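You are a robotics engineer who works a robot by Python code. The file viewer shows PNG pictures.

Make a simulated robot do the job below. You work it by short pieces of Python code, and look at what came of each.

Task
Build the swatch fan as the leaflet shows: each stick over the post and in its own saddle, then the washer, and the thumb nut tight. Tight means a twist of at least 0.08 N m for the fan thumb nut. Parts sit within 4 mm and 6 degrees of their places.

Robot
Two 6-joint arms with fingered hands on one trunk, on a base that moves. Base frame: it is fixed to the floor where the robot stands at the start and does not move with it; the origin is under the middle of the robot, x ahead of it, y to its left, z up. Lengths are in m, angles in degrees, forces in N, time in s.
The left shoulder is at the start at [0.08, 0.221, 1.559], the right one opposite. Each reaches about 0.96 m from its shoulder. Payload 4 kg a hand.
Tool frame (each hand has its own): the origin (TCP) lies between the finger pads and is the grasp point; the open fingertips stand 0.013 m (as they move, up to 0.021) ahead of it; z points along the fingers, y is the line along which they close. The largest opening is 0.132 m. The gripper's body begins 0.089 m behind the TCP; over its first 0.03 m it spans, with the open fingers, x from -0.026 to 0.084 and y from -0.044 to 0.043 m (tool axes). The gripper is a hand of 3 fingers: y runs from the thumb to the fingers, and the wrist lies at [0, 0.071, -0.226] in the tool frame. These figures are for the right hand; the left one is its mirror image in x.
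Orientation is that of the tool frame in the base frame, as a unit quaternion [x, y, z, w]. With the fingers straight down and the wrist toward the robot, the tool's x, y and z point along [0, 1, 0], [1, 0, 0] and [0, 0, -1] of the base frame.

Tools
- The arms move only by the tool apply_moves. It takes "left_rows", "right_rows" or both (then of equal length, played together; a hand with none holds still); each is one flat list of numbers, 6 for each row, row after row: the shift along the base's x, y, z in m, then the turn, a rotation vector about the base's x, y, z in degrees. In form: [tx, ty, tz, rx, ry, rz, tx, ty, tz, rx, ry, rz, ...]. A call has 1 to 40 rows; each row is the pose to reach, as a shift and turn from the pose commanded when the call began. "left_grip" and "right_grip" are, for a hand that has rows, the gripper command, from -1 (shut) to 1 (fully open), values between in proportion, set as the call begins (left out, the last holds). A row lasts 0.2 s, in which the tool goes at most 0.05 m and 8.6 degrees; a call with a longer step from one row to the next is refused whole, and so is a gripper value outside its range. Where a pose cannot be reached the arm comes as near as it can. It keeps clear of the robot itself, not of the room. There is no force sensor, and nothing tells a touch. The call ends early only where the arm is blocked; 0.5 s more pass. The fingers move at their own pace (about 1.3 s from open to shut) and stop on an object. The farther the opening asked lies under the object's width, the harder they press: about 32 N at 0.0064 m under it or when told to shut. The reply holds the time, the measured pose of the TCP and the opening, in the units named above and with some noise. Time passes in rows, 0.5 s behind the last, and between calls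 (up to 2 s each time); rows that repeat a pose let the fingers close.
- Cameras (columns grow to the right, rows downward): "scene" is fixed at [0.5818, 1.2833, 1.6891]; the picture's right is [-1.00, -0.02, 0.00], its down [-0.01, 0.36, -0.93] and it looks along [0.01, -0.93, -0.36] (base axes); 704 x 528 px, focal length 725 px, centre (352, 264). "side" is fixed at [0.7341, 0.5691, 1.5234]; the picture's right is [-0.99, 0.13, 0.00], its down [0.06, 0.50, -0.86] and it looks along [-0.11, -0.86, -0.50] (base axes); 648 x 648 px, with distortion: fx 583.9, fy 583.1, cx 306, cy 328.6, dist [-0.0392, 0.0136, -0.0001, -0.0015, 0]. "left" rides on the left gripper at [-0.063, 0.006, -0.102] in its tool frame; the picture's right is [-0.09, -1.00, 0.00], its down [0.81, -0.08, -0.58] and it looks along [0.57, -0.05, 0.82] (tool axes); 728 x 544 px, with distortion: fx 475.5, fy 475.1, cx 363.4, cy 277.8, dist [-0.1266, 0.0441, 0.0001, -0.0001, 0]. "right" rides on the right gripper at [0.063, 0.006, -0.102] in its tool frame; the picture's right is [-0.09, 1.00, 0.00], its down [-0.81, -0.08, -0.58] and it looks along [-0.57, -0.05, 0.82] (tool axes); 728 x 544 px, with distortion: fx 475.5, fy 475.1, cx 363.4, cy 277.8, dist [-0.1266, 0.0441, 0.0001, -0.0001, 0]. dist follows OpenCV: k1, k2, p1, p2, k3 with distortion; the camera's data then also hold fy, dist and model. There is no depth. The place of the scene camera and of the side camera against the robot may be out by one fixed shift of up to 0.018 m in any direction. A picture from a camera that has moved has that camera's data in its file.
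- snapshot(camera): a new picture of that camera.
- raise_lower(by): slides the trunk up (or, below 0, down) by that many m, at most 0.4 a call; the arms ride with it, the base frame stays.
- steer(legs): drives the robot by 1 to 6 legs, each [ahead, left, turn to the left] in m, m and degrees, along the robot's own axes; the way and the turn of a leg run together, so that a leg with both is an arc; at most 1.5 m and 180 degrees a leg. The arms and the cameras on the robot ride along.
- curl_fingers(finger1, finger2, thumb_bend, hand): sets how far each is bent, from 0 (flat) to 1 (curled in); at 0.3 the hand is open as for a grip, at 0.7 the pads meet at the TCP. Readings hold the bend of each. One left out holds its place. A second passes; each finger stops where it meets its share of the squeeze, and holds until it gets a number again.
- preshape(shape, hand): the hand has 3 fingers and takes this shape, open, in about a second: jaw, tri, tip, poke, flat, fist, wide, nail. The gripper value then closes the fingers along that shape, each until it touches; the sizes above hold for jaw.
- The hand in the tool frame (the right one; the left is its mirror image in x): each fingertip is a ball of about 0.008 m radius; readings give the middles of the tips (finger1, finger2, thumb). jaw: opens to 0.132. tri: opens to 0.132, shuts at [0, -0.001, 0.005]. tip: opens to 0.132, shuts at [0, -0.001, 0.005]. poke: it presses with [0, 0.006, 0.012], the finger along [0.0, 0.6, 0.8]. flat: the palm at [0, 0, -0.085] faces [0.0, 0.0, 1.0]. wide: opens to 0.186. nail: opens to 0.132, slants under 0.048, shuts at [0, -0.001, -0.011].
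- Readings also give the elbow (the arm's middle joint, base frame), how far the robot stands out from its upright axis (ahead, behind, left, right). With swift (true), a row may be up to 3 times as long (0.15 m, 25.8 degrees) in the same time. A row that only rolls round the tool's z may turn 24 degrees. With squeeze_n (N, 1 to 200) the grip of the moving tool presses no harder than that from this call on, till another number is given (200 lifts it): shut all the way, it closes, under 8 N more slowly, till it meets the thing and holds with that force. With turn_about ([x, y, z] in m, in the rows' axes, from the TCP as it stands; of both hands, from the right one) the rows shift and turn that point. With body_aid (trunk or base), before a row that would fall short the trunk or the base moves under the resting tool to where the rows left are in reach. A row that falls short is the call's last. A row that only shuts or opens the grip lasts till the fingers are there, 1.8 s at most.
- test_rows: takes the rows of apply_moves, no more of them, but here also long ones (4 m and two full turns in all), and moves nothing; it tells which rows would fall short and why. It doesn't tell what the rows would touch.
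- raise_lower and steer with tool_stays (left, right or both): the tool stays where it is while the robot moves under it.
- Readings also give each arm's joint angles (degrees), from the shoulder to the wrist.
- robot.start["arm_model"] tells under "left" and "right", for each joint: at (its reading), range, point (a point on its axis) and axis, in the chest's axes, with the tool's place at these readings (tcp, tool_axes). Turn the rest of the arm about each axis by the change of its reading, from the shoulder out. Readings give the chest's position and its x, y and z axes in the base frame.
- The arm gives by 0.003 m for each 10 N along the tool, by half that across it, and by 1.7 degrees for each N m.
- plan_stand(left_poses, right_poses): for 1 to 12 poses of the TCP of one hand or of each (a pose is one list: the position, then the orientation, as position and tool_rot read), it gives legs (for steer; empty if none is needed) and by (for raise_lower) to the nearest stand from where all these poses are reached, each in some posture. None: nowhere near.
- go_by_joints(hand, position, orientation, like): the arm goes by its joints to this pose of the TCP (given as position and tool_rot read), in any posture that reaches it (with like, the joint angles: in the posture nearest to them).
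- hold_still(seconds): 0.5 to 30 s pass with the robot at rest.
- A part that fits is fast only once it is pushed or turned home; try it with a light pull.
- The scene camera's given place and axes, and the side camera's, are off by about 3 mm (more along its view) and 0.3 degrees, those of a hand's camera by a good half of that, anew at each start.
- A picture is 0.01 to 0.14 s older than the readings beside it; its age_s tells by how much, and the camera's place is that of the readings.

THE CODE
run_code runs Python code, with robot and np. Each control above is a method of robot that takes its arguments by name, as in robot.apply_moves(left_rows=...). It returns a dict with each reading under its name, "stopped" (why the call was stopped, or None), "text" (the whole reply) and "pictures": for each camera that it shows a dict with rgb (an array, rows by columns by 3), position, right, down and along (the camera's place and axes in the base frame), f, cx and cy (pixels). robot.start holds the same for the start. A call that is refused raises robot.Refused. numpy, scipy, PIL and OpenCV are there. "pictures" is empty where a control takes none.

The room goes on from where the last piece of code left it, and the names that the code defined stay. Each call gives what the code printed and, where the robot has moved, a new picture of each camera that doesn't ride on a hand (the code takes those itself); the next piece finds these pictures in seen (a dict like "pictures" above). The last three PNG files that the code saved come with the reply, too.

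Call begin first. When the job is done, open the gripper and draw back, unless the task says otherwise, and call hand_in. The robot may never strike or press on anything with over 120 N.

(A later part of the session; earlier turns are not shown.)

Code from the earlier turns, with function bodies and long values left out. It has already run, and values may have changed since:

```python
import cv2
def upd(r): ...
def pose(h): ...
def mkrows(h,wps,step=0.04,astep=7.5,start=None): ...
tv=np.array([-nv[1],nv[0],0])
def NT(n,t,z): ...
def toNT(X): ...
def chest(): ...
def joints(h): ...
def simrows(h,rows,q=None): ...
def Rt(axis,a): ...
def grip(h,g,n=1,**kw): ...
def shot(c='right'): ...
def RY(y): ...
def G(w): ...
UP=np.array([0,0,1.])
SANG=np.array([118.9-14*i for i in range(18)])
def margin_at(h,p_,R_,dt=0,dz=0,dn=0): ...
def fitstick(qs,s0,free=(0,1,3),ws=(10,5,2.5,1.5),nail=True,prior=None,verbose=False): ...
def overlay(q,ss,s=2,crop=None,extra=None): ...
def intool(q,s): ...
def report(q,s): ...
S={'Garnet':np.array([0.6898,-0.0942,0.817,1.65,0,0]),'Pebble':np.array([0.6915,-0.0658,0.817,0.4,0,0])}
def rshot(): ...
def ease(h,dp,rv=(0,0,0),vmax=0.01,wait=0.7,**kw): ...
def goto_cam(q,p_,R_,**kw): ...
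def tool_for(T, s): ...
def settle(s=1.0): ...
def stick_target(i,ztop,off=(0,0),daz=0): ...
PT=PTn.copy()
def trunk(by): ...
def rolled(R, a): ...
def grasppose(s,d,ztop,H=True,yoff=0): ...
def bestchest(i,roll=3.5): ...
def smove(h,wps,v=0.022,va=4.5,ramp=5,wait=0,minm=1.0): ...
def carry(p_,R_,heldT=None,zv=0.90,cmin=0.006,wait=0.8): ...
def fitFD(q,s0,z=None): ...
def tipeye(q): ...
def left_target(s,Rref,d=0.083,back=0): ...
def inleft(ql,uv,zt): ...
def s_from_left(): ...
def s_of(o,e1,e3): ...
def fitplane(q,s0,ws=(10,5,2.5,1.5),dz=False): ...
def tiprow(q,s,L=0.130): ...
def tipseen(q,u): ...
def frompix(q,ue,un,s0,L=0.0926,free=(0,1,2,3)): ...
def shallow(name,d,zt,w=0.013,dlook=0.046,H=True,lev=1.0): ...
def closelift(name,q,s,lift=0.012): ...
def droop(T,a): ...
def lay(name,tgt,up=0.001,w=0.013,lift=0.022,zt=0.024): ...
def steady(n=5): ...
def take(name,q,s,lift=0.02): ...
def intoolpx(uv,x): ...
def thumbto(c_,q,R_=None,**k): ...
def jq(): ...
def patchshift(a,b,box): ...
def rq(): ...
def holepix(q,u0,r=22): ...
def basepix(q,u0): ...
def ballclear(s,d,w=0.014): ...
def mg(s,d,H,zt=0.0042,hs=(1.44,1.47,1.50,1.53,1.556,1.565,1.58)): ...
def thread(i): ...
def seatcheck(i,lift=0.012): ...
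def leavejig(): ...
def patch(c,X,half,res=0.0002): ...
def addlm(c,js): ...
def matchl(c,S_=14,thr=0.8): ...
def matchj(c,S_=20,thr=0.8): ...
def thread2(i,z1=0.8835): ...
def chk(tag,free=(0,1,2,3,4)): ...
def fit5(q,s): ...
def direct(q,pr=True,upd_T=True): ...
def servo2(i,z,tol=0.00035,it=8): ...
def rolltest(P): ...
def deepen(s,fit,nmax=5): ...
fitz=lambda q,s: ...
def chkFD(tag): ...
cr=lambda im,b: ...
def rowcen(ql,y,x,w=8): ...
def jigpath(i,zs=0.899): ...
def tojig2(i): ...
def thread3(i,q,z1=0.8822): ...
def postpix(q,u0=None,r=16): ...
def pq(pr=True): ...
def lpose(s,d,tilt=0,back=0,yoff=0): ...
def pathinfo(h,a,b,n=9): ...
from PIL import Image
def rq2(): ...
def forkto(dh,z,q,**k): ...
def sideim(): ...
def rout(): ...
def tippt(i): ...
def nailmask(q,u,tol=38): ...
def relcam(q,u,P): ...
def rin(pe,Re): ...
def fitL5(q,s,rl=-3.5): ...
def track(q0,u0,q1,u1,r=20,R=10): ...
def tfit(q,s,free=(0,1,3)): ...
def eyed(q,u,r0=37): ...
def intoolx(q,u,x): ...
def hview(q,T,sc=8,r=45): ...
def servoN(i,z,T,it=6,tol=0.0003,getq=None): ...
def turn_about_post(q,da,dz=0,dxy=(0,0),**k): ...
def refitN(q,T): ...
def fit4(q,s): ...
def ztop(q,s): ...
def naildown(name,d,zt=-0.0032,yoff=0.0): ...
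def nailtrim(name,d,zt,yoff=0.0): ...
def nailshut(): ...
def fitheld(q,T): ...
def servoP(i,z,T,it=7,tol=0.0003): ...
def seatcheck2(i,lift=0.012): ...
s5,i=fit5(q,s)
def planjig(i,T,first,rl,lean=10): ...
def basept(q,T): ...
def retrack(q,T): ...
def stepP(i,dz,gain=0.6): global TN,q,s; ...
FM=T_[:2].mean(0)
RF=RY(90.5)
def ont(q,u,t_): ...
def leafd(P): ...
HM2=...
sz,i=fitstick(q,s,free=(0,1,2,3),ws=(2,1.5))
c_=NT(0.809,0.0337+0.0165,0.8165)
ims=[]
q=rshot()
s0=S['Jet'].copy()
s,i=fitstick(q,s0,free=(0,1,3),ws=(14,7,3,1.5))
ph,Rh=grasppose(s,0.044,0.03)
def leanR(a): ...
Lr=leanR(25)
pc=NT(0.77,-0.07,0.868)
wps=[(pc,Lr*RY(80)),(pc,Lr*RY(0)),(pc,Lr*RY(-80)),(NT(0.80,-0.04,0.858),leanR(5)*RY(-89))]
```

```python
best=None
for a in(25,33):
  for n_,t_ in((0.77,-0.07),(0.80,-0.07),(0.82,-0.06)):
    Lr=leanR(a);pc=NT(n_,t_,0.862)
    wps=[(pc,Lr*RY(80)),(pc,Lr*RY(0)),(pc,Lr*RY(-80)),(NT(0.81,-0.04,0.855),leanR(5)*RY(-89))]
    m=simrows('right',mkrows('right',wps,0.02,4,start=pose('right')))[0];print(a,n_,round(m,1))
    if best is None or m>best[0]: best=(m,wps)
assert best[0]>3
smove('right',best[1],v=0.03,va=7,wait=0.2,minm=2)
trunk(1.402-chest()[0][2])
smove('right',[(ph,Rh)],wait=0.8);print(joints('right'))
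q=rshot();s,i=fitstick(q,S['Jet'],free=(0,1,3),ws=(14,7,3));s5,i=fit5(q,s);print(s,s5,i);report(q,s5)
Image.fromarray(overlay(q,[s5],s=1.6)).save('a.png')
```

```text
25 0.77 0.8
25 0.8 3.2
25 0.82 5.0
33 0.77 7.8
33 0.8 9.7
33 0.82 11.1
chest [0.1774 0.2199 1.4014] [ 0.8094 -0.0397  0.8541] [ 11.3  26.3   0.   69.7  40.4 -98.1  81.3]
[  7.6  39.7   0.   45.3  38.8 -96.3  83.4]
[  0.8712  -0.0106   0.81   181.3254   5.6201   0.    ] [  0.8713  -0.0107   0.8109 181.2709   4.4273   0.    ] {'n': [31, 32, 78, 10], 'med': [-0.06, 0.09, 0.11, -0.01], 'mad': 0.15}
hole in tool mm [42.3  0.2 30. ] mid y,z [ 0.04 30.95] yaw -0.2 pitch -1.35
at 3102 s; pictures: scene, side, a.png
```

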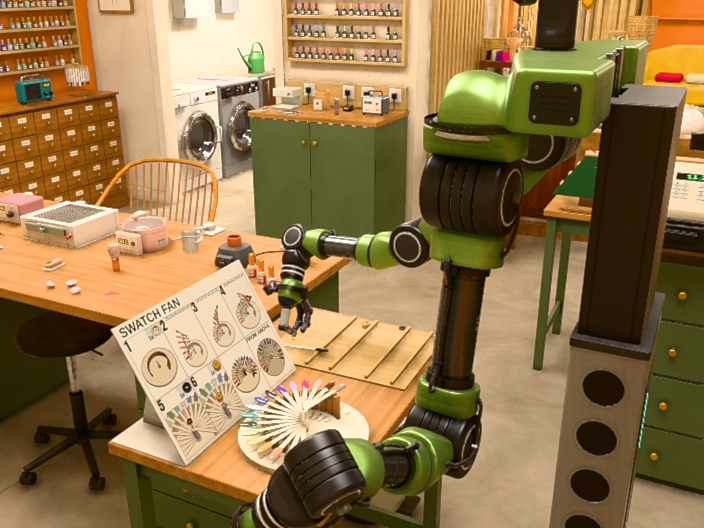

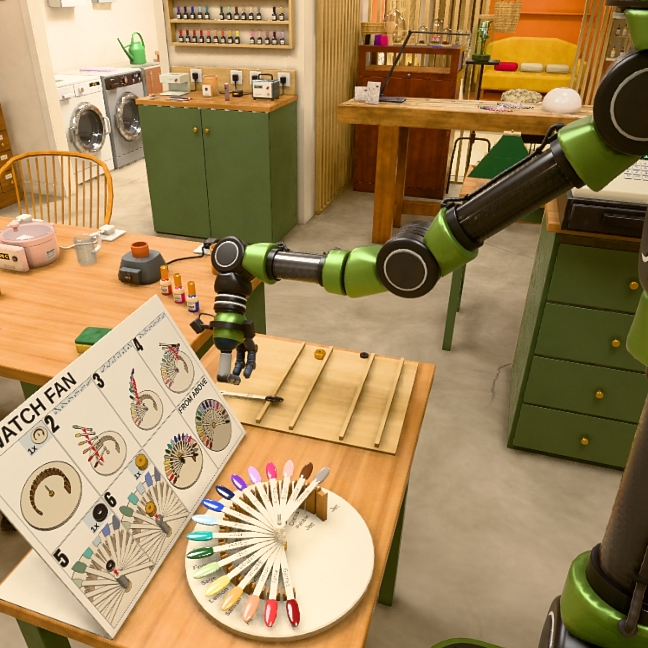

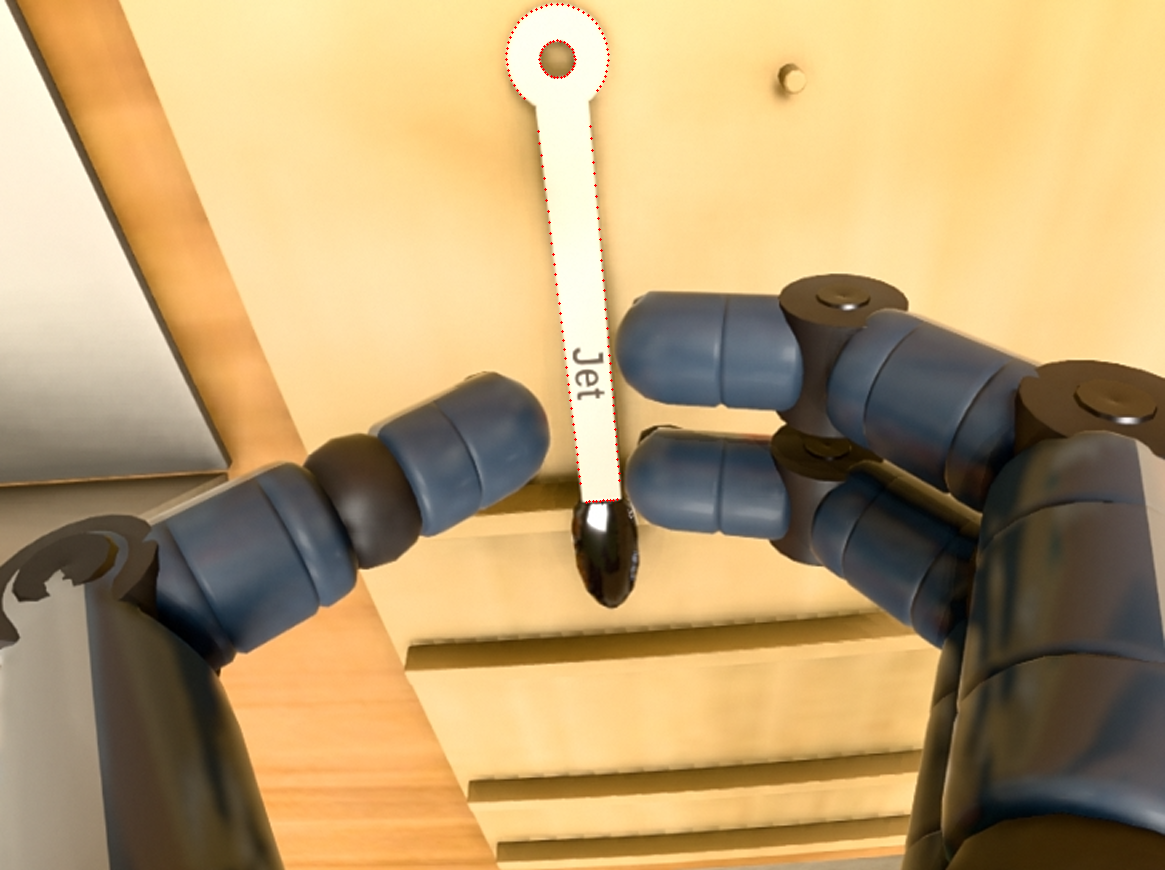

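```python
import linecache
print(s, pose('right'))
```

```text
[  0.8712  -0.0106   0.81   181.3254   5.6201   0.    ] (array([ 0.7435, -0.3757,  0.8437]), Rotation.from_matrix(array([[ 0.9051, -0.415 , -0.0925],
                            [-0.4126, -0.9098,  0.0446],
                            [-0.1027, -0.0022, -0.9947]])))
at 3102 s; pictures: none, as the robot has not moved
```

```python
S['Jet']=s
q,s=naildown('Jet',0.044,zt=-0.004)
Image.fromarray(overlay(q,[s],s=1.7,crop=(150,0,600,540))).save('a.png')
print(s, joints('right'))
```

```text
0.8091 0.2 [36, 32, 78, 10] hole in tool mm [43.9  0.2  8.3] mid y,z [0.11 8.4 ] yaw -0.12 pitch -0.1
0.8079 0.2 [35, 31, 78, 10] hole in tool mm [44.2  0.1  0.8] mid y,z [-0.01  0.89] yaw -0.12 pitch -0.17
0.8087 tcp 0.8094 0.27 [34, 31, 78, 10] hole in tool mm [43.9  0.5 -3.7] mid y,z [ 0.37 -3.64] yaw -0.11 pitch -0.05
[  0.8725  -0.0107   0.8087 181.3      5.6201   0.    ] [  7.6  41.1   0.   36.6  38.5 -90.6  78.8]
at 3109 s; pictures: scene, side, a.png
```

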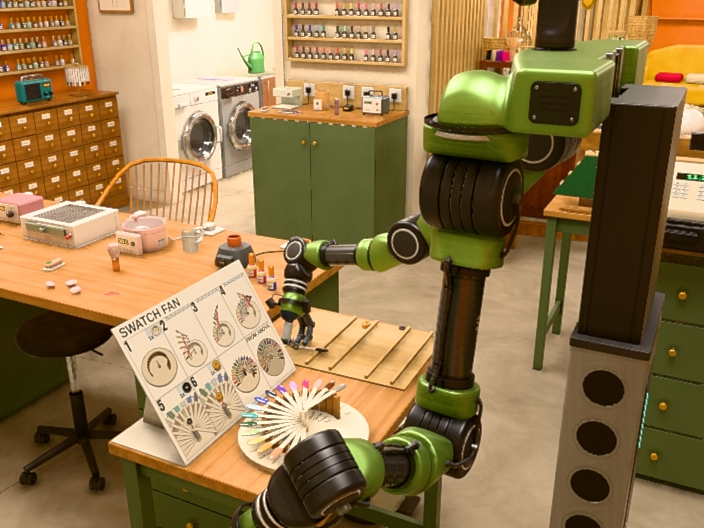

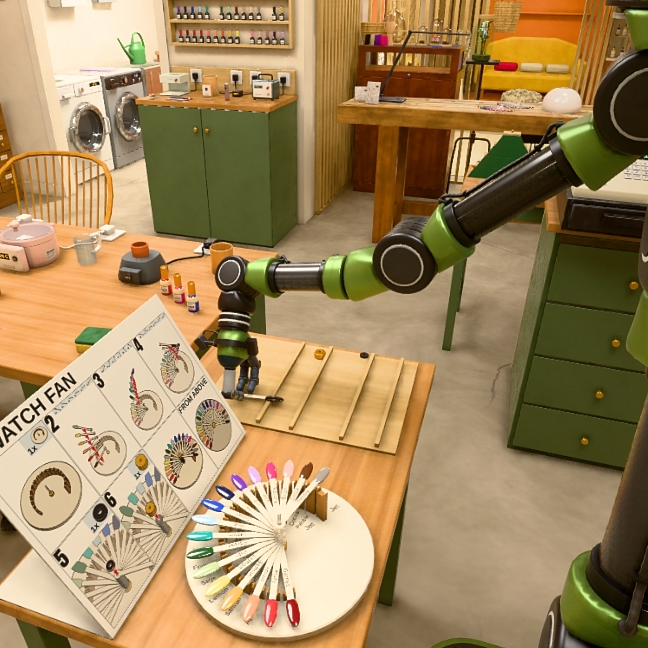

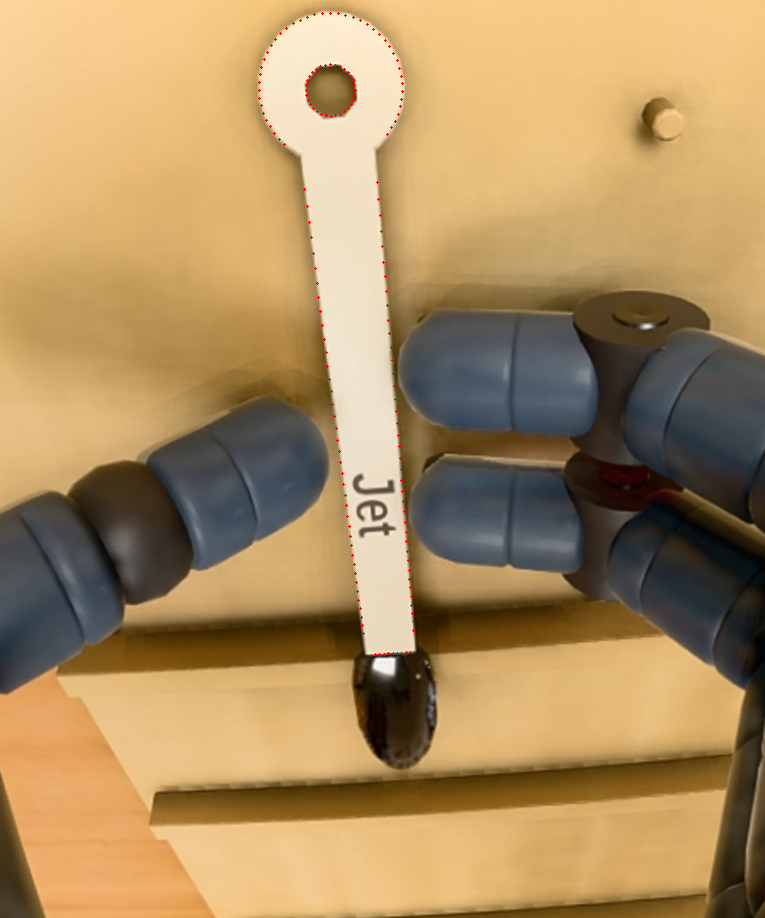

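```python
q,s=nailtrim('Jet',0.044,-0.004)
q=nailshut()
T0=(np.array([0.044,0,-0.004]),np.array([-1.,0,0]),np.array([0,0,-1.]))
s,inf=fitheld(q,T0)
Image.fromarray(overlay(q,[s],s=1.7,crop=(150,0,600,540))).save('b.png')
print(s)
```

```text
[[12.6, 7.2, -10.2], [-12.2, 8.0, -10.7], [-0.6, -9.3, -12.9]]
[[12.5, 8.0, -10.8], [-12.3, 7.5, -11.3], [-0.6, -9.3, -12.9]]
mad 0.26 n [25, 32, 53, 10] t 3113.1 w 0.0 hole [44.  -1.5 -5. ] mid [-1.6 -4.2] yaw -0.1 pitch -1.2 roll 8.8 [ 8.   7.5 -9.3]
[   0.8728   -0.0088    0.815  -178.5866    4.663     8.7579]
at 3113 s; pictures: scene, side, a.png, b.png
```

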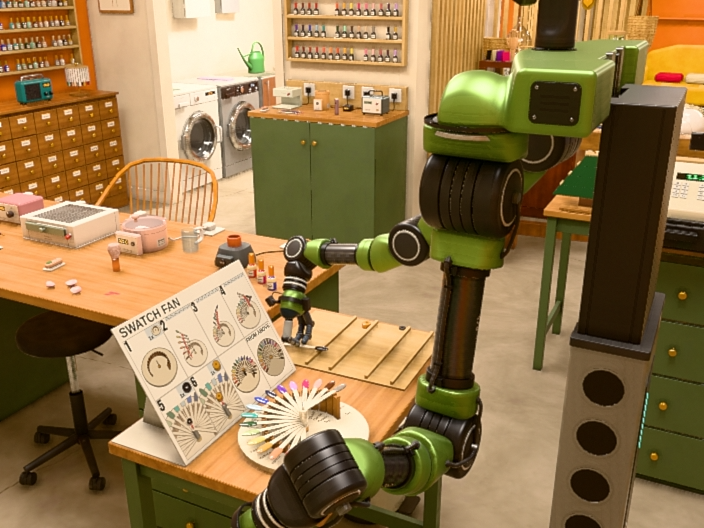

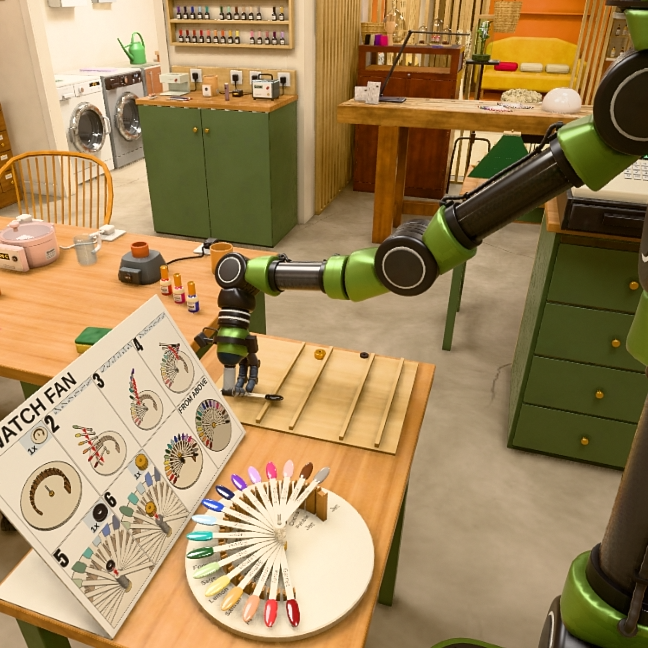

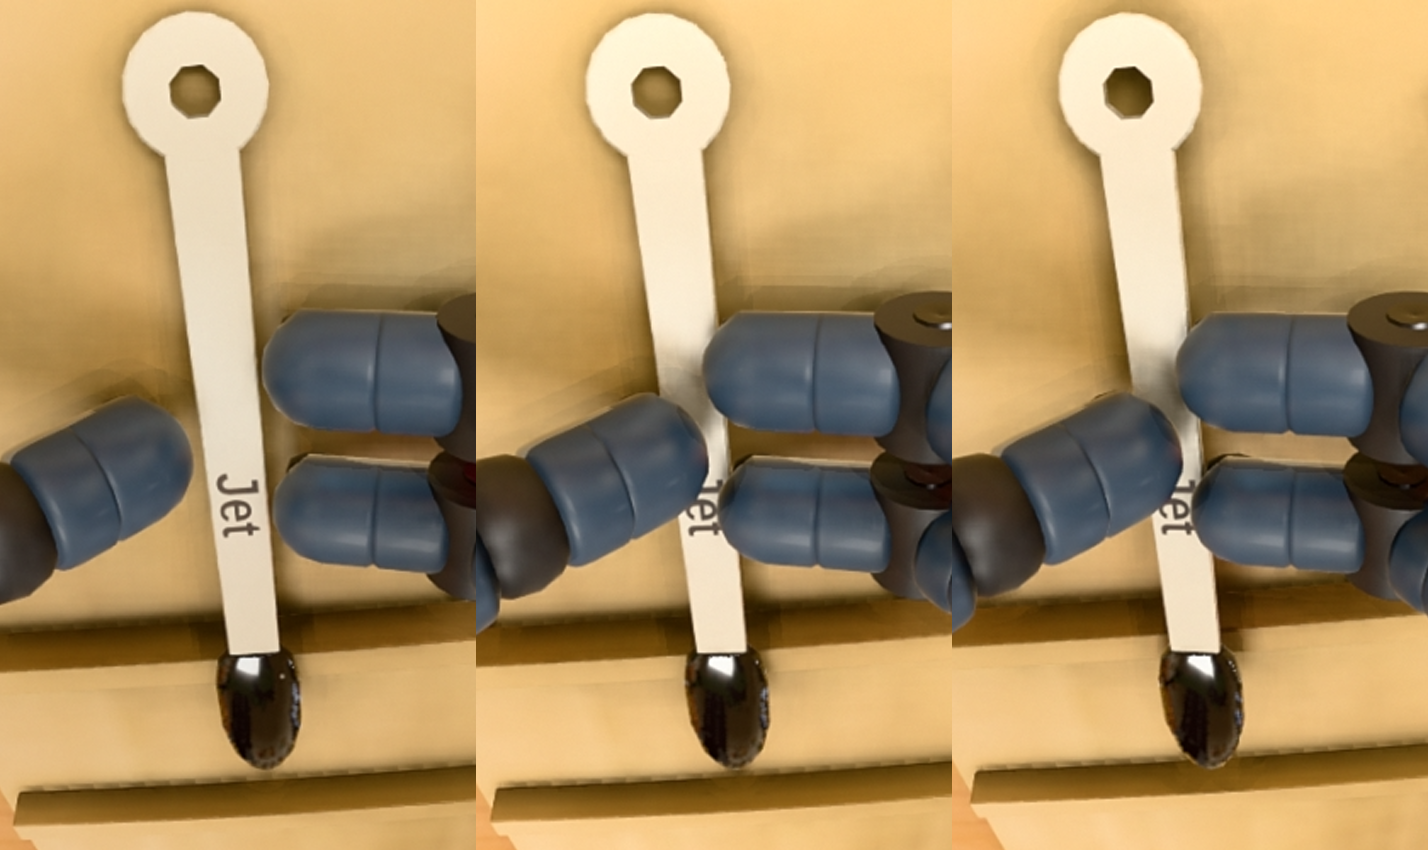

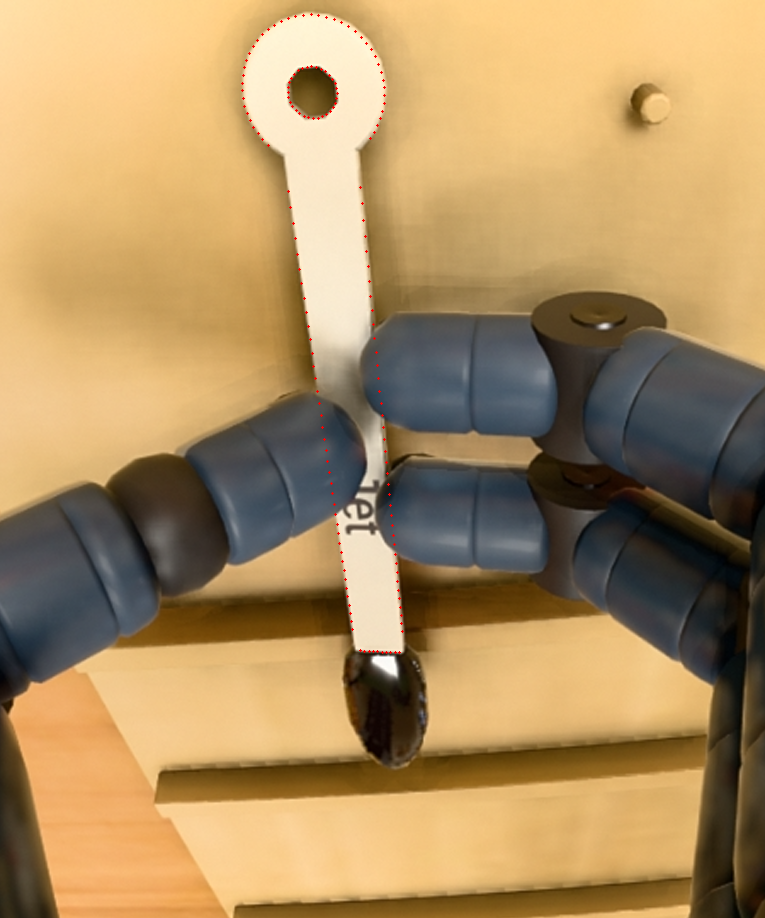

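```python
settle(2.0)
q=rshot();TN=intool(q,s);s,inf=fitheld(q,TN);TN=intool(q,s);print(TN,s)
```

```text
mad 0.19 n [29, 32, 52, 10] t 3115.1 w 0.0 hole [44.  -0.9 -5.1] mid [-1.  -4.2] yaw -0.1 pitch -1.1 roll 2.9 [ 8.3  7.6 -9.3]
(array([ 0.044 , -0.0009, -0.0051]), array([-0.9998, -0.0016,  0.0196]), array([-0.0194, -0.0513, -0.9985])) [   0.8728   -0.0094    0.815  -178.6092    4.6963    2.8715]
at 3115 s; pictures: scene, side
```

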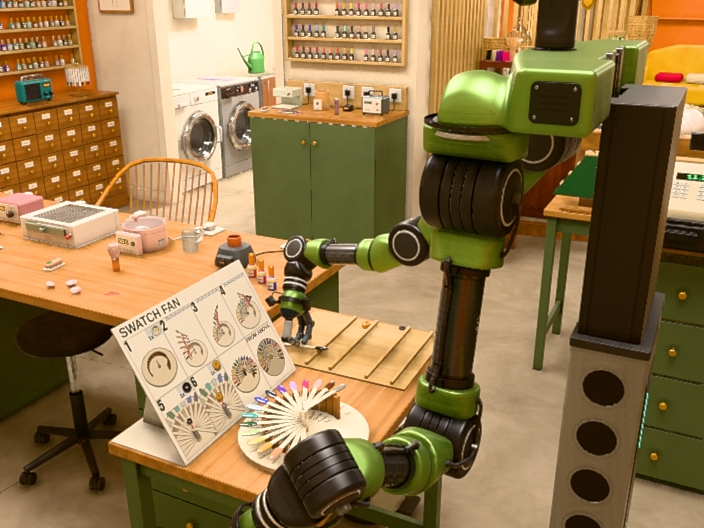

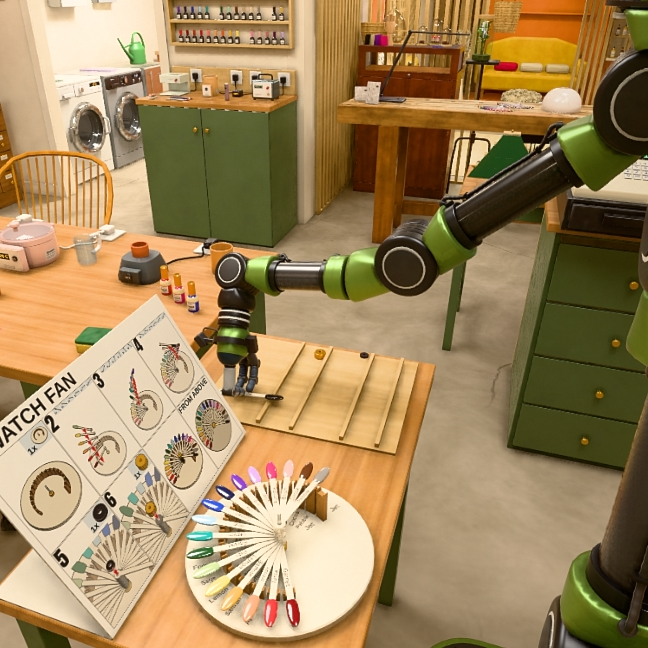

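```python
W_=[[0.8728,-0.0094,0.829,181.4,0,3],[0.80,-0.02,0.829,181.4,0,3],[0.74,-0.02,0.829,181.4,0,3],[0.70,-0.01,0.829,185,0,3],[0.70,0.0,0.86,190,0,3],[0.68,0.05,0.897,200,0,3],[0.66,0.17,0.897,215,0,3],[0.63,0.27,0.899,235,0,3],[0.6256,0.3096,0.899,240.9,0,3],[0.6256,0.3096,0.87,240.9,0,3]]
for w in W_:
    p_,R_=tool_for(TN,np.array(w));print(w,[round(float(margin_at('right',p_,R_,dz=h-chest()[0][2])[0])) for h in (1.40,1.44,1.47,1.50,1.53,1.556,1.576)], round(leafd(p_),3))
print(SANG[17],chest()[0])
```

```text
[0.8728, -0.0094, 0.829, 181.4, 0, 3] [22, 24, -99, -99, -99, -99, -99] 0.095
[0.8, -0.02, 0.829, 181.4, 0, 3] [14, 19, 24, 29, 23, -99, -99] 0.105
[0.74, -0.02, 0.829, 181.4, 0, 3] [10, 15, 19, 23, 28, 33, 29] 0.133
[0.7, -0.01, 0.829, 185, 0, 3] [6, 11, 15, 20, 24, 28, 32] 0.158
[0.7, 0.0, 0.86, 190, 0, 3] [0, 5, 9, 13, 17, 21, 25] 0.161
[0.68, 0.05, 0.897, 200, 0, 3] [-7, -2, 1, 5, 9, 13, 16] 0.173
[0.66, 0.17, 0.897, 215, 0, 3] [-6, -1, 3, 6, 10, 14, 17] 0.18
[0.63, 0.27, 0.899, 235, 0, 3] [-9, -5, -1, 3, 8, 11, 15] 0.198
[0.6256, 0.3096, 0.899, 240.9, 0, 3] [-9, -4, 0, 4, 8, 12, 15] 0.198
[0.6256, 0.3096, 0.87, 240.9, 0, 3] [-6, -1, 4, 8, 13, 17, 21] 0.187
-119.1 [0.2562 0.1198 1.4014]
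at 3115 s; pictures: none, as the robot has not moved
```

```python
wps=[tool_for(TN,np.array(w)) for w in ([0.868,-0.0094,0.831,181.4,0,3],[0.80,-0.02,0.831,181.4,0,3],[0.73,-0.02,0.831,181.4,0,3])]
smove('right',wps,v=0.018,wait=0.6)
q=rshot();s1,inf=fitheld(q,TN)
Image.fromarray(overlay(q,[s1],s=1.7,crop=(150,0,600,540))).save('a.png')
print(s1,joints('right'))
```

```text
mad 0.19 n [30, 32, 51, 10] t 3118.7 w 0.0 hole [44.1 -0.8 -4.8] mid [-0.9 -4.1] yaw -0.1 pitch -0.9 roll 2.4 [ 8.3  7.6 -9.3]
[   0.7306   -0.0202    0.8323 -178.6313   -0.3093    2.955 ] [  11.4    9.6    0.    89.4   40.  -105.6   86.1]
at 3119 s; pictures: scene, side, a.png
```

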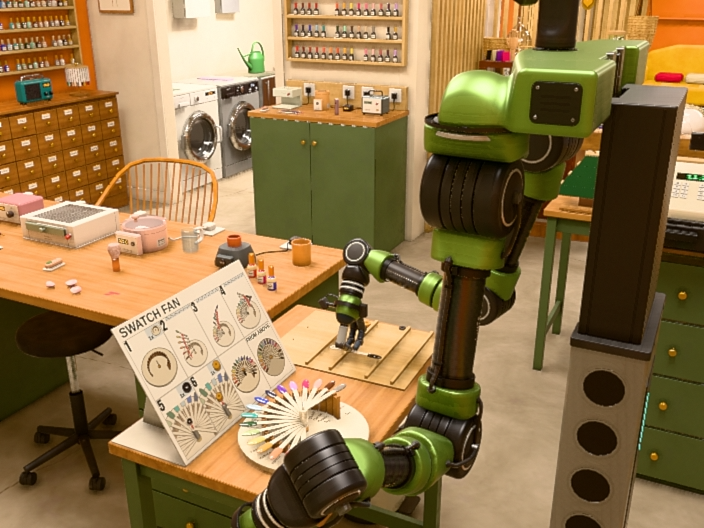

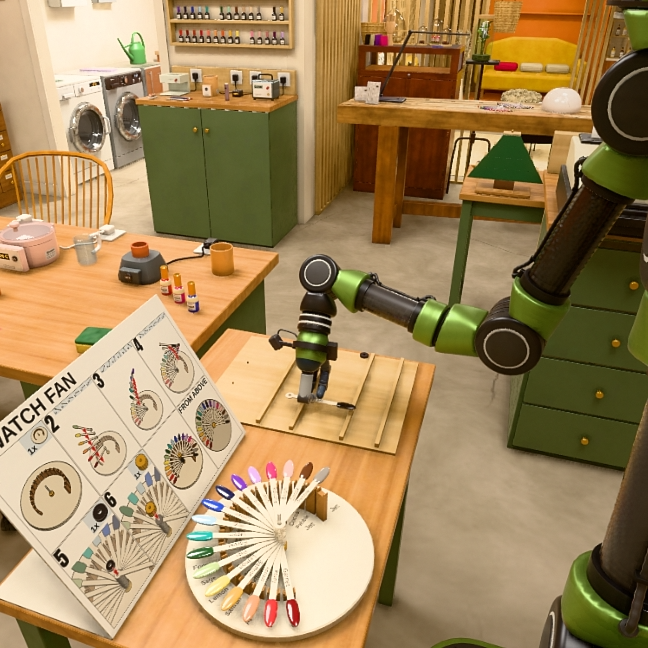

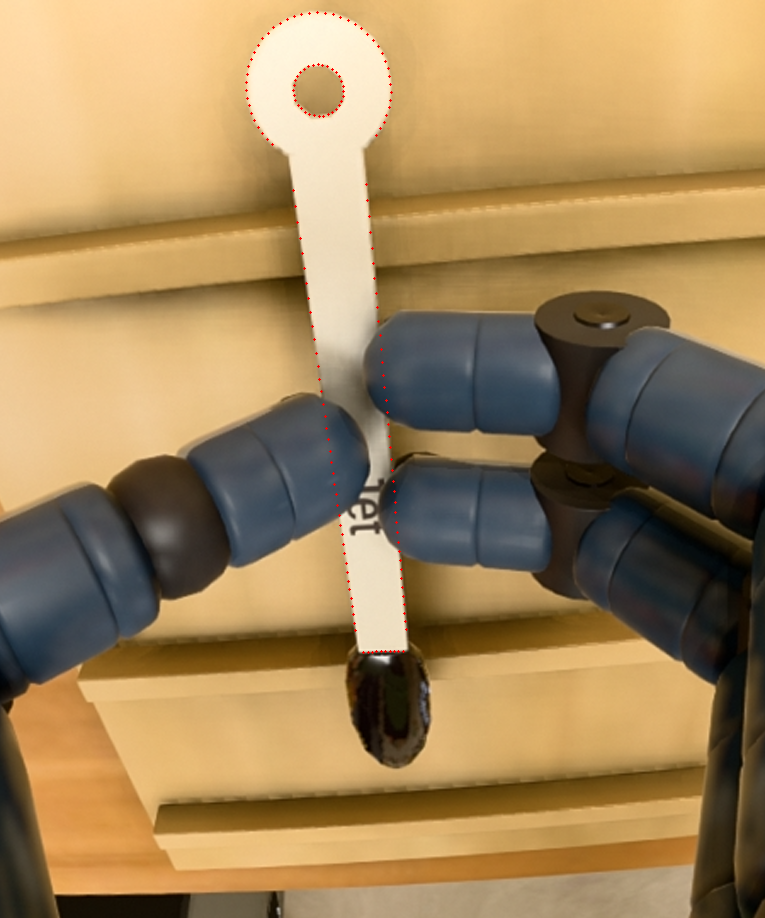

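```python
trunk(0.09)
q=rshot();s1,inf=fitheld(q,TN)
trunk(1.576-chest()[0][2])
q=rshot();s1,inf=fitheld(q,TN)
Image.fromarray(overlay(q,[s1],s=1.7,crop=(150,0,600,540))).save('a.png')
print(s1,joints('right'))
```

```text
chest [0.1772 0.2198 1.4885] [ 0.6866 -0.0209  0.828 ] [ 11.5  10.7   0.   73.4  38.4 -94.   76.5]
mad 0.20 n [30, 32, 50, 10] t 3121.2 w 0.0 hole [44.2 -0.8 -4.8] mid [-0.9 -4.1] yaw -0.1 pitch -1.0 roll 2.5 [ 8.3  7.6 -9.3]
chest [0.1776 0.2205 1.577 ] [ 0.6863 -0.0209  0.8278] [ 11.5  17.3   0.   48.1  39.1 -79.4  64.9]
mad 0.18 n [29, 32, 49, 10] t 3123.5 w 0.0 hole [44.2 -0.8 -5. ] mid [-0.9 -4.1] yaw -0.1 pitch -1.1 roll 2.9 [ 8.3  7.6 -9.3]
[   0.7299   -0.0194    0.8318 -178.6146   -0.3693    3.2416] [ 11.5  17.3   0.   48.1  39.1 -79.4  64.9]
at 3124 s; pictures: scene, side, a.png
```

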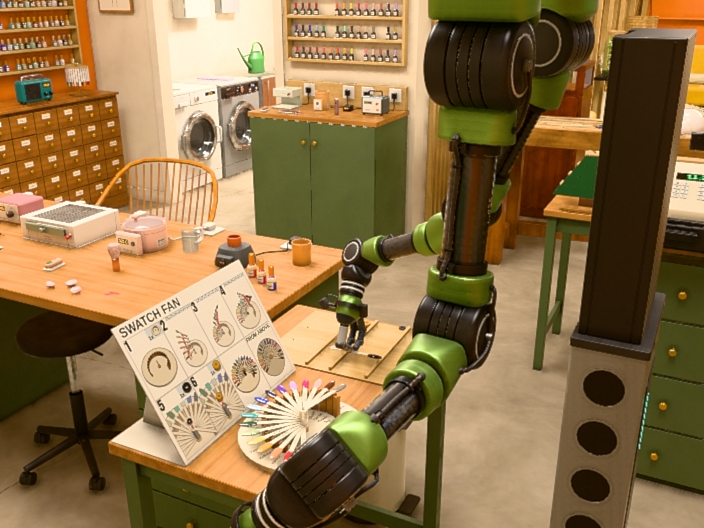

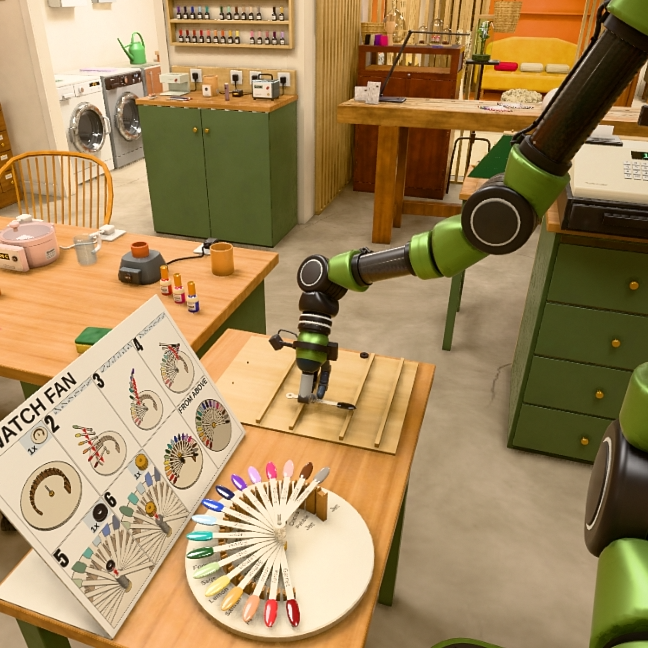

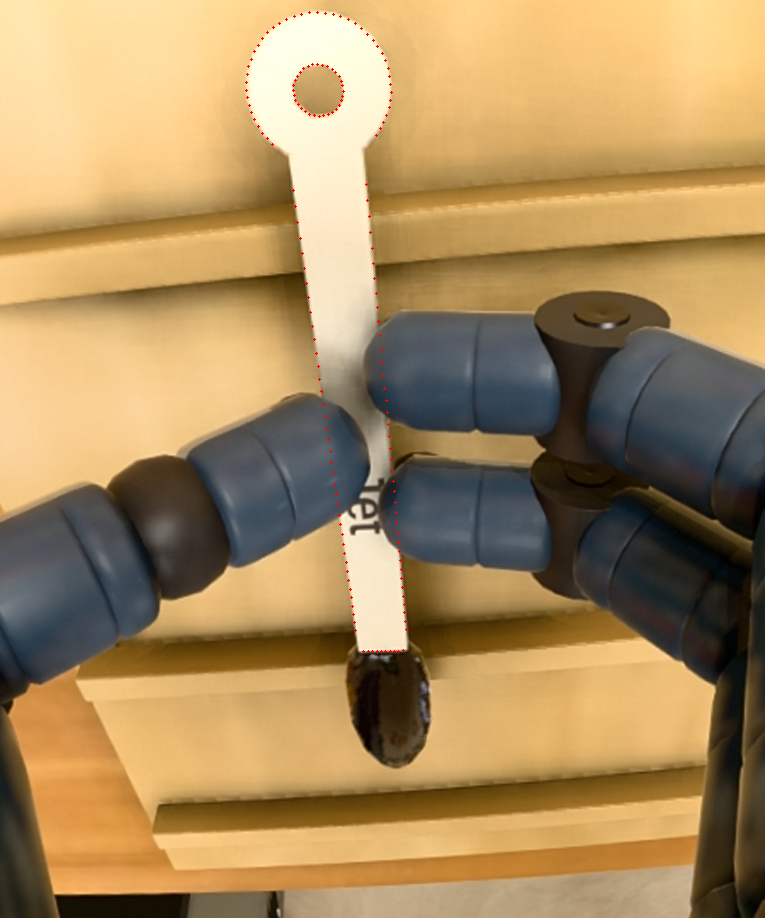

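```python
TN=intool(q,s1)
e=stick_target(17,0.899);e[5]=2
W_=[[0.71,0.0,0.833,200,0,2],[0.69,0.04,0.85,218,0,2],[0.665,0.12,0.897,232,0,2],[0.635,0.25,0.899,240,0,2],e]
wps=[tool_for(TN,np.array(w,float)) for w in W_]
print(simrows('right',mkrows('right',wps,0.02,4,start=pose('right')))[0])
smove('right',wps,v=0.02,va=4,wait=0.8)
q=pq();s1,inf=fitheld(q,TN)
Image.fromarray(overlay(q,[s1],s=1.7,crop=(150,0,600,540),extra=[PT])).save('a.png')
print(s1,joints('right'))
```

```text
5.6119071569318635
post pix [350.9  50.2] score 64 off [-1.41  1.32  0.  ]
mad 0.28 n [30, 27, 40, 10] t 3130.4 w 0.0 hole [44.  -0.8 -3.8] mid [-0.8 -3.4] yaw -0.1 pitch -0.5 roll 3.2 [ 8.3  7.6 -9.3]
[   0.6248    0.3121    0.8979 -119.3462    0.503     2.1114] [-29.9  18.4   0.   58.5  34.4 -99.5  58.2]
at 3130 s; pictures: scene, side, a.png
```

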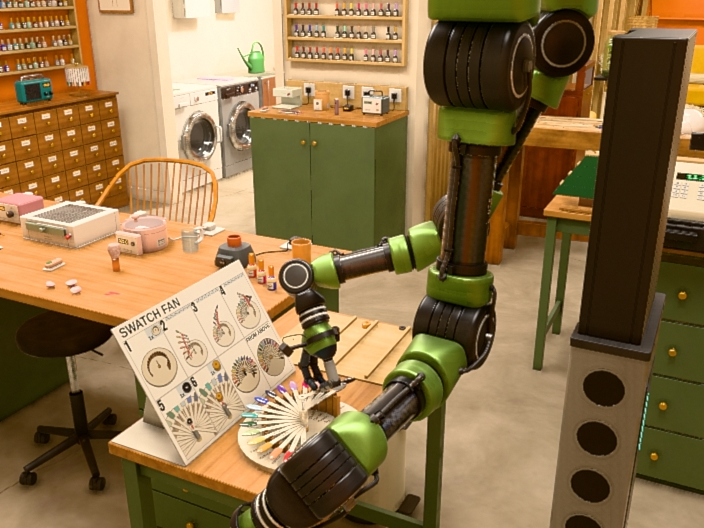

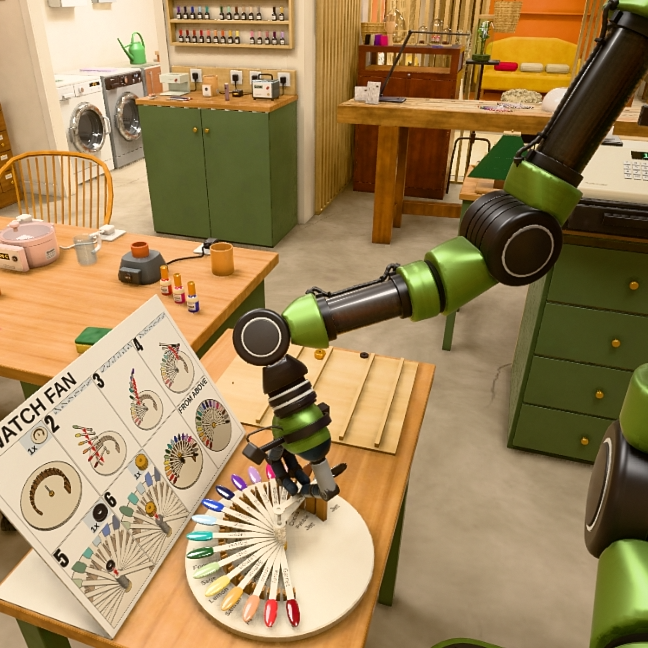

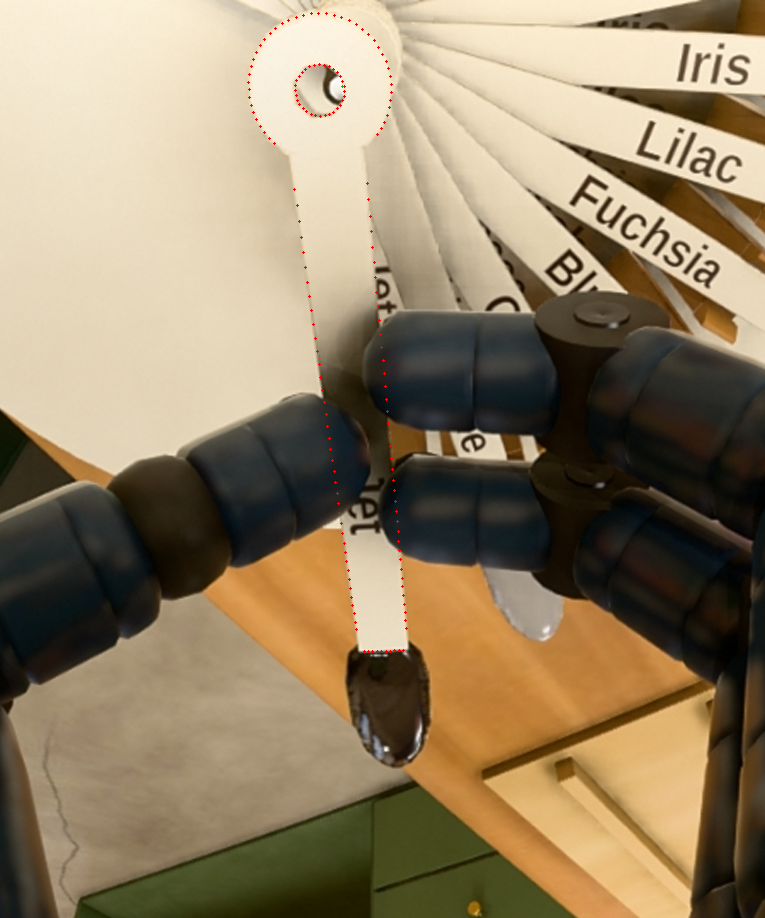

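```python
q,s=servoP(17,0.8925,TN,it=3,tol=0.0005)
qref=q; ub=basept(q,TN).astype(int); BXb=(ub[0]-22,ub[1]-14,ub[0]+22,ub[1]+16); ims=[]
stepP(17,0,0)
Image.fromarray(np.hstack([hview(q,TN,r=45,sc=8)[0]])).save('a.png')
print(s)
```

```text
score 66 [ 0.74 -2.72 -6.54] [-119.3   -0.1    1.8]
   score 87 [-0.13  0.36 -2.23] [-119.3   -0.1    1.9]
   score 93 [0.59 0.05 0.15] [-119.2   -0.     1.8]
   score 152 [-0.68  0.    0.47] [-119.3   -0.1    1.8]
score 148 err -0.78 0.12 ztop 0.8920 dT [-0.06  0.14] 0.29 base shift [0.0, -0.0] [ 8.3  7.6 -9.3]
[   0.6264    0.3095    0.892  -119.3217   -0.0897    1.7793]
at 3135 s; pictures: scene, side, a.png
```

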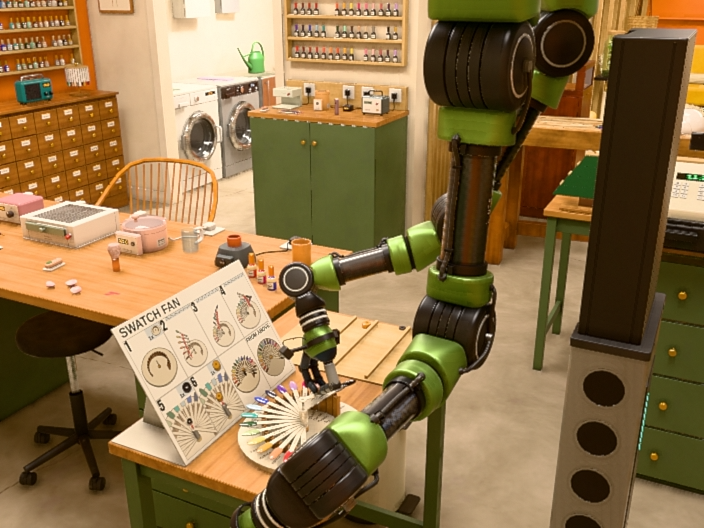

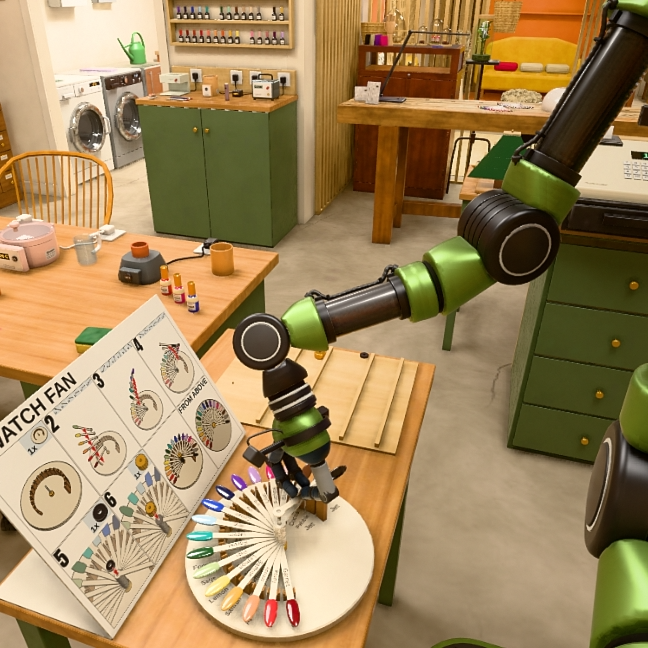

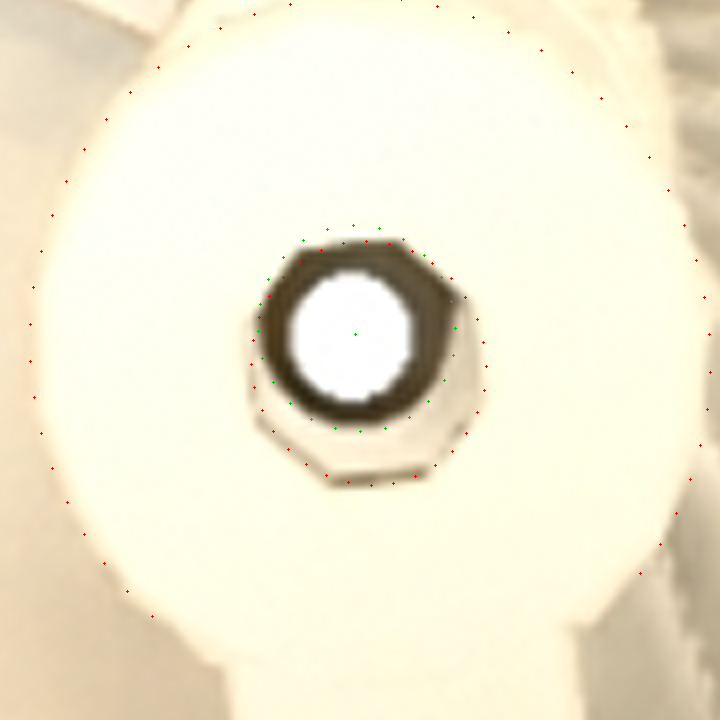

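```python
ims=[]
e,sh=stepP(17,-0.0015,0.6)
e,sh=stepP(17,min(0,0.8893-s[2]),0.6)
for k in range(5):
    if np.hypot(*e[:2])<0.3: break
    e,sh=stepP(17,0,0.6)
Image.fromarray(np.hstack(ims[-5:])).save('a.png')
```

```text
score 118 err 0.17 0.13 ztop 0.8890 dT [ 0.09 -0.07] 0.45 base shift [-0.1, -0.6] [ 8.3  7.6 -9.3]
score 112 err 0.22 0.18 ztop 0.8890 dT [-0.02 -0.01] 0.49 base shift [-0.2, -0.7] [ 8.3  7.6 -9.3]
at 3138 s; pictures: scene, side, a.png
```

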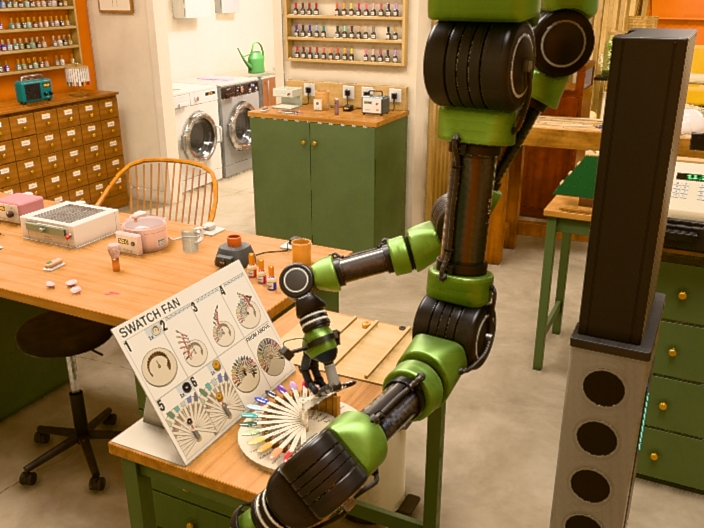

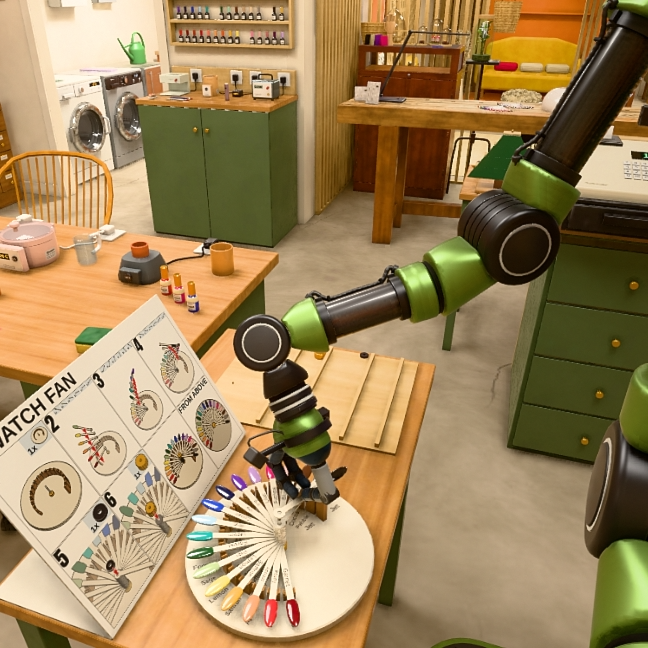

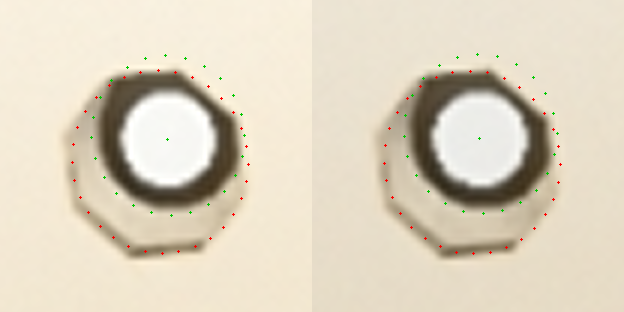

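```python
ims=[]
for k in range(3):
    e,sh=stepP(17,-0.0015,0.6)
    if sh is None or np.abs(sh).max()>2 or np.hypot(*e[:2])>0.6: break
Image.fromarray(np.hstack(ims[-5:])).save('a.png')
```

```text
score 123 err 0.13 -0.33 ztop 0.8877 dT [ 0.05 -0.05] 0.49 base shift [-0.2, -0.7] [ 8.3  7.6 -9.3]
score 115 err -0.26 0.37 ztop 0.8865 dT [-0.08  0.23] 0.4 base shift [0.5, -0.3] [ 9.1  9.  -8.9]
score 91 err -0.12 0.05 ztop 0.8844 dT [0.69 0.5 ] 0.49 base shift None [ 5.3  4.4 -5.6]
at 3142 s; pictures: scene, side, a.png
```

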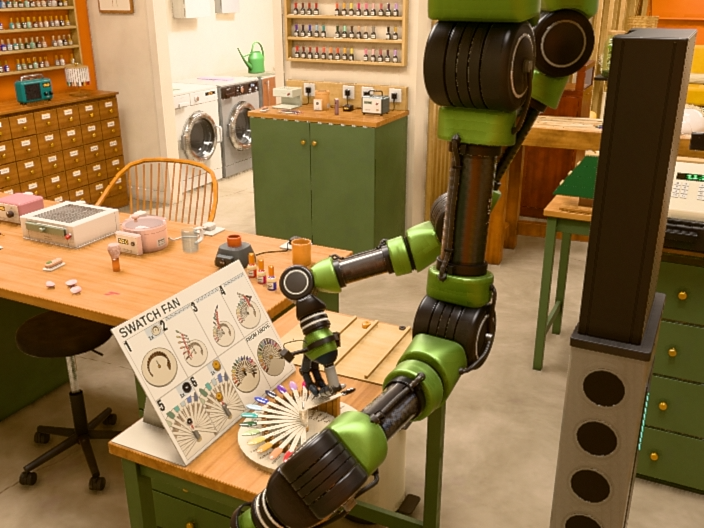

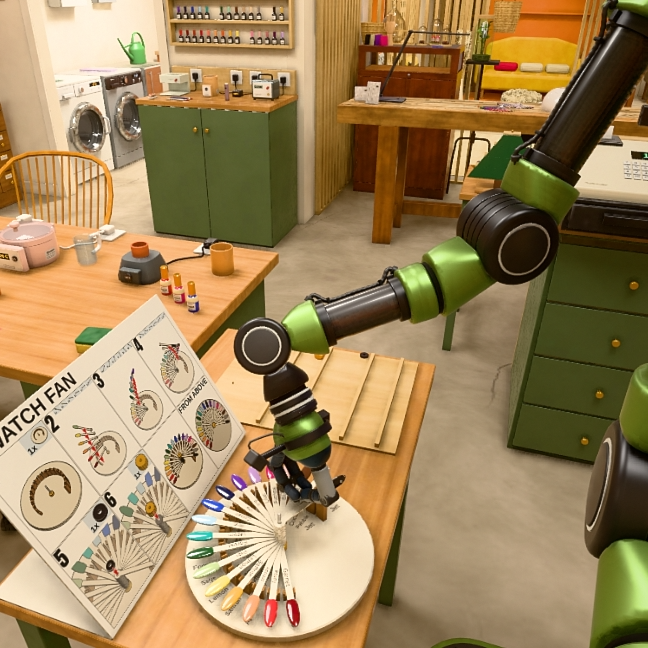

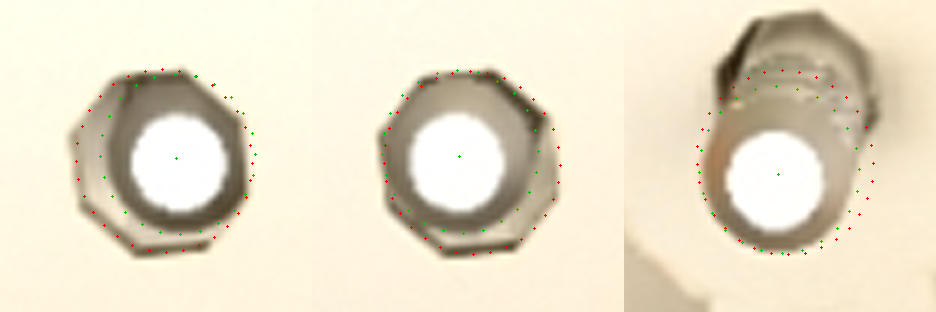

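```python
ease('right',(0,0,0.010),wait=0.3)
q=seatcheck2(17,0.004)
```

```text
post pix [342.3  43.7] score 90 off [-2.11 -0.24  0.  ]
16 [   0.6255    0.3097    0.8702 -104.5024   -0.7259    0.    ] [   0.6256    0.3096    0.8671 -105.1   ] {'n': [30, 22, 50, 5], 'med': [0.03, 0.41, 0.05, -0.04], 'mad': 0.28}
17 [   0.6255    0.3097    0.8701 -118.4748    0.9649    0.    ] [   0.6256    0.3096    0.8695 -119.1   ] {'n': [30, 22, 66, 10], 'med': [-0.0, 0.3, 0.1, -0.04], 'mad': 0.28}
at 3147 s; pictures: scene, side, a.png, b.png
```

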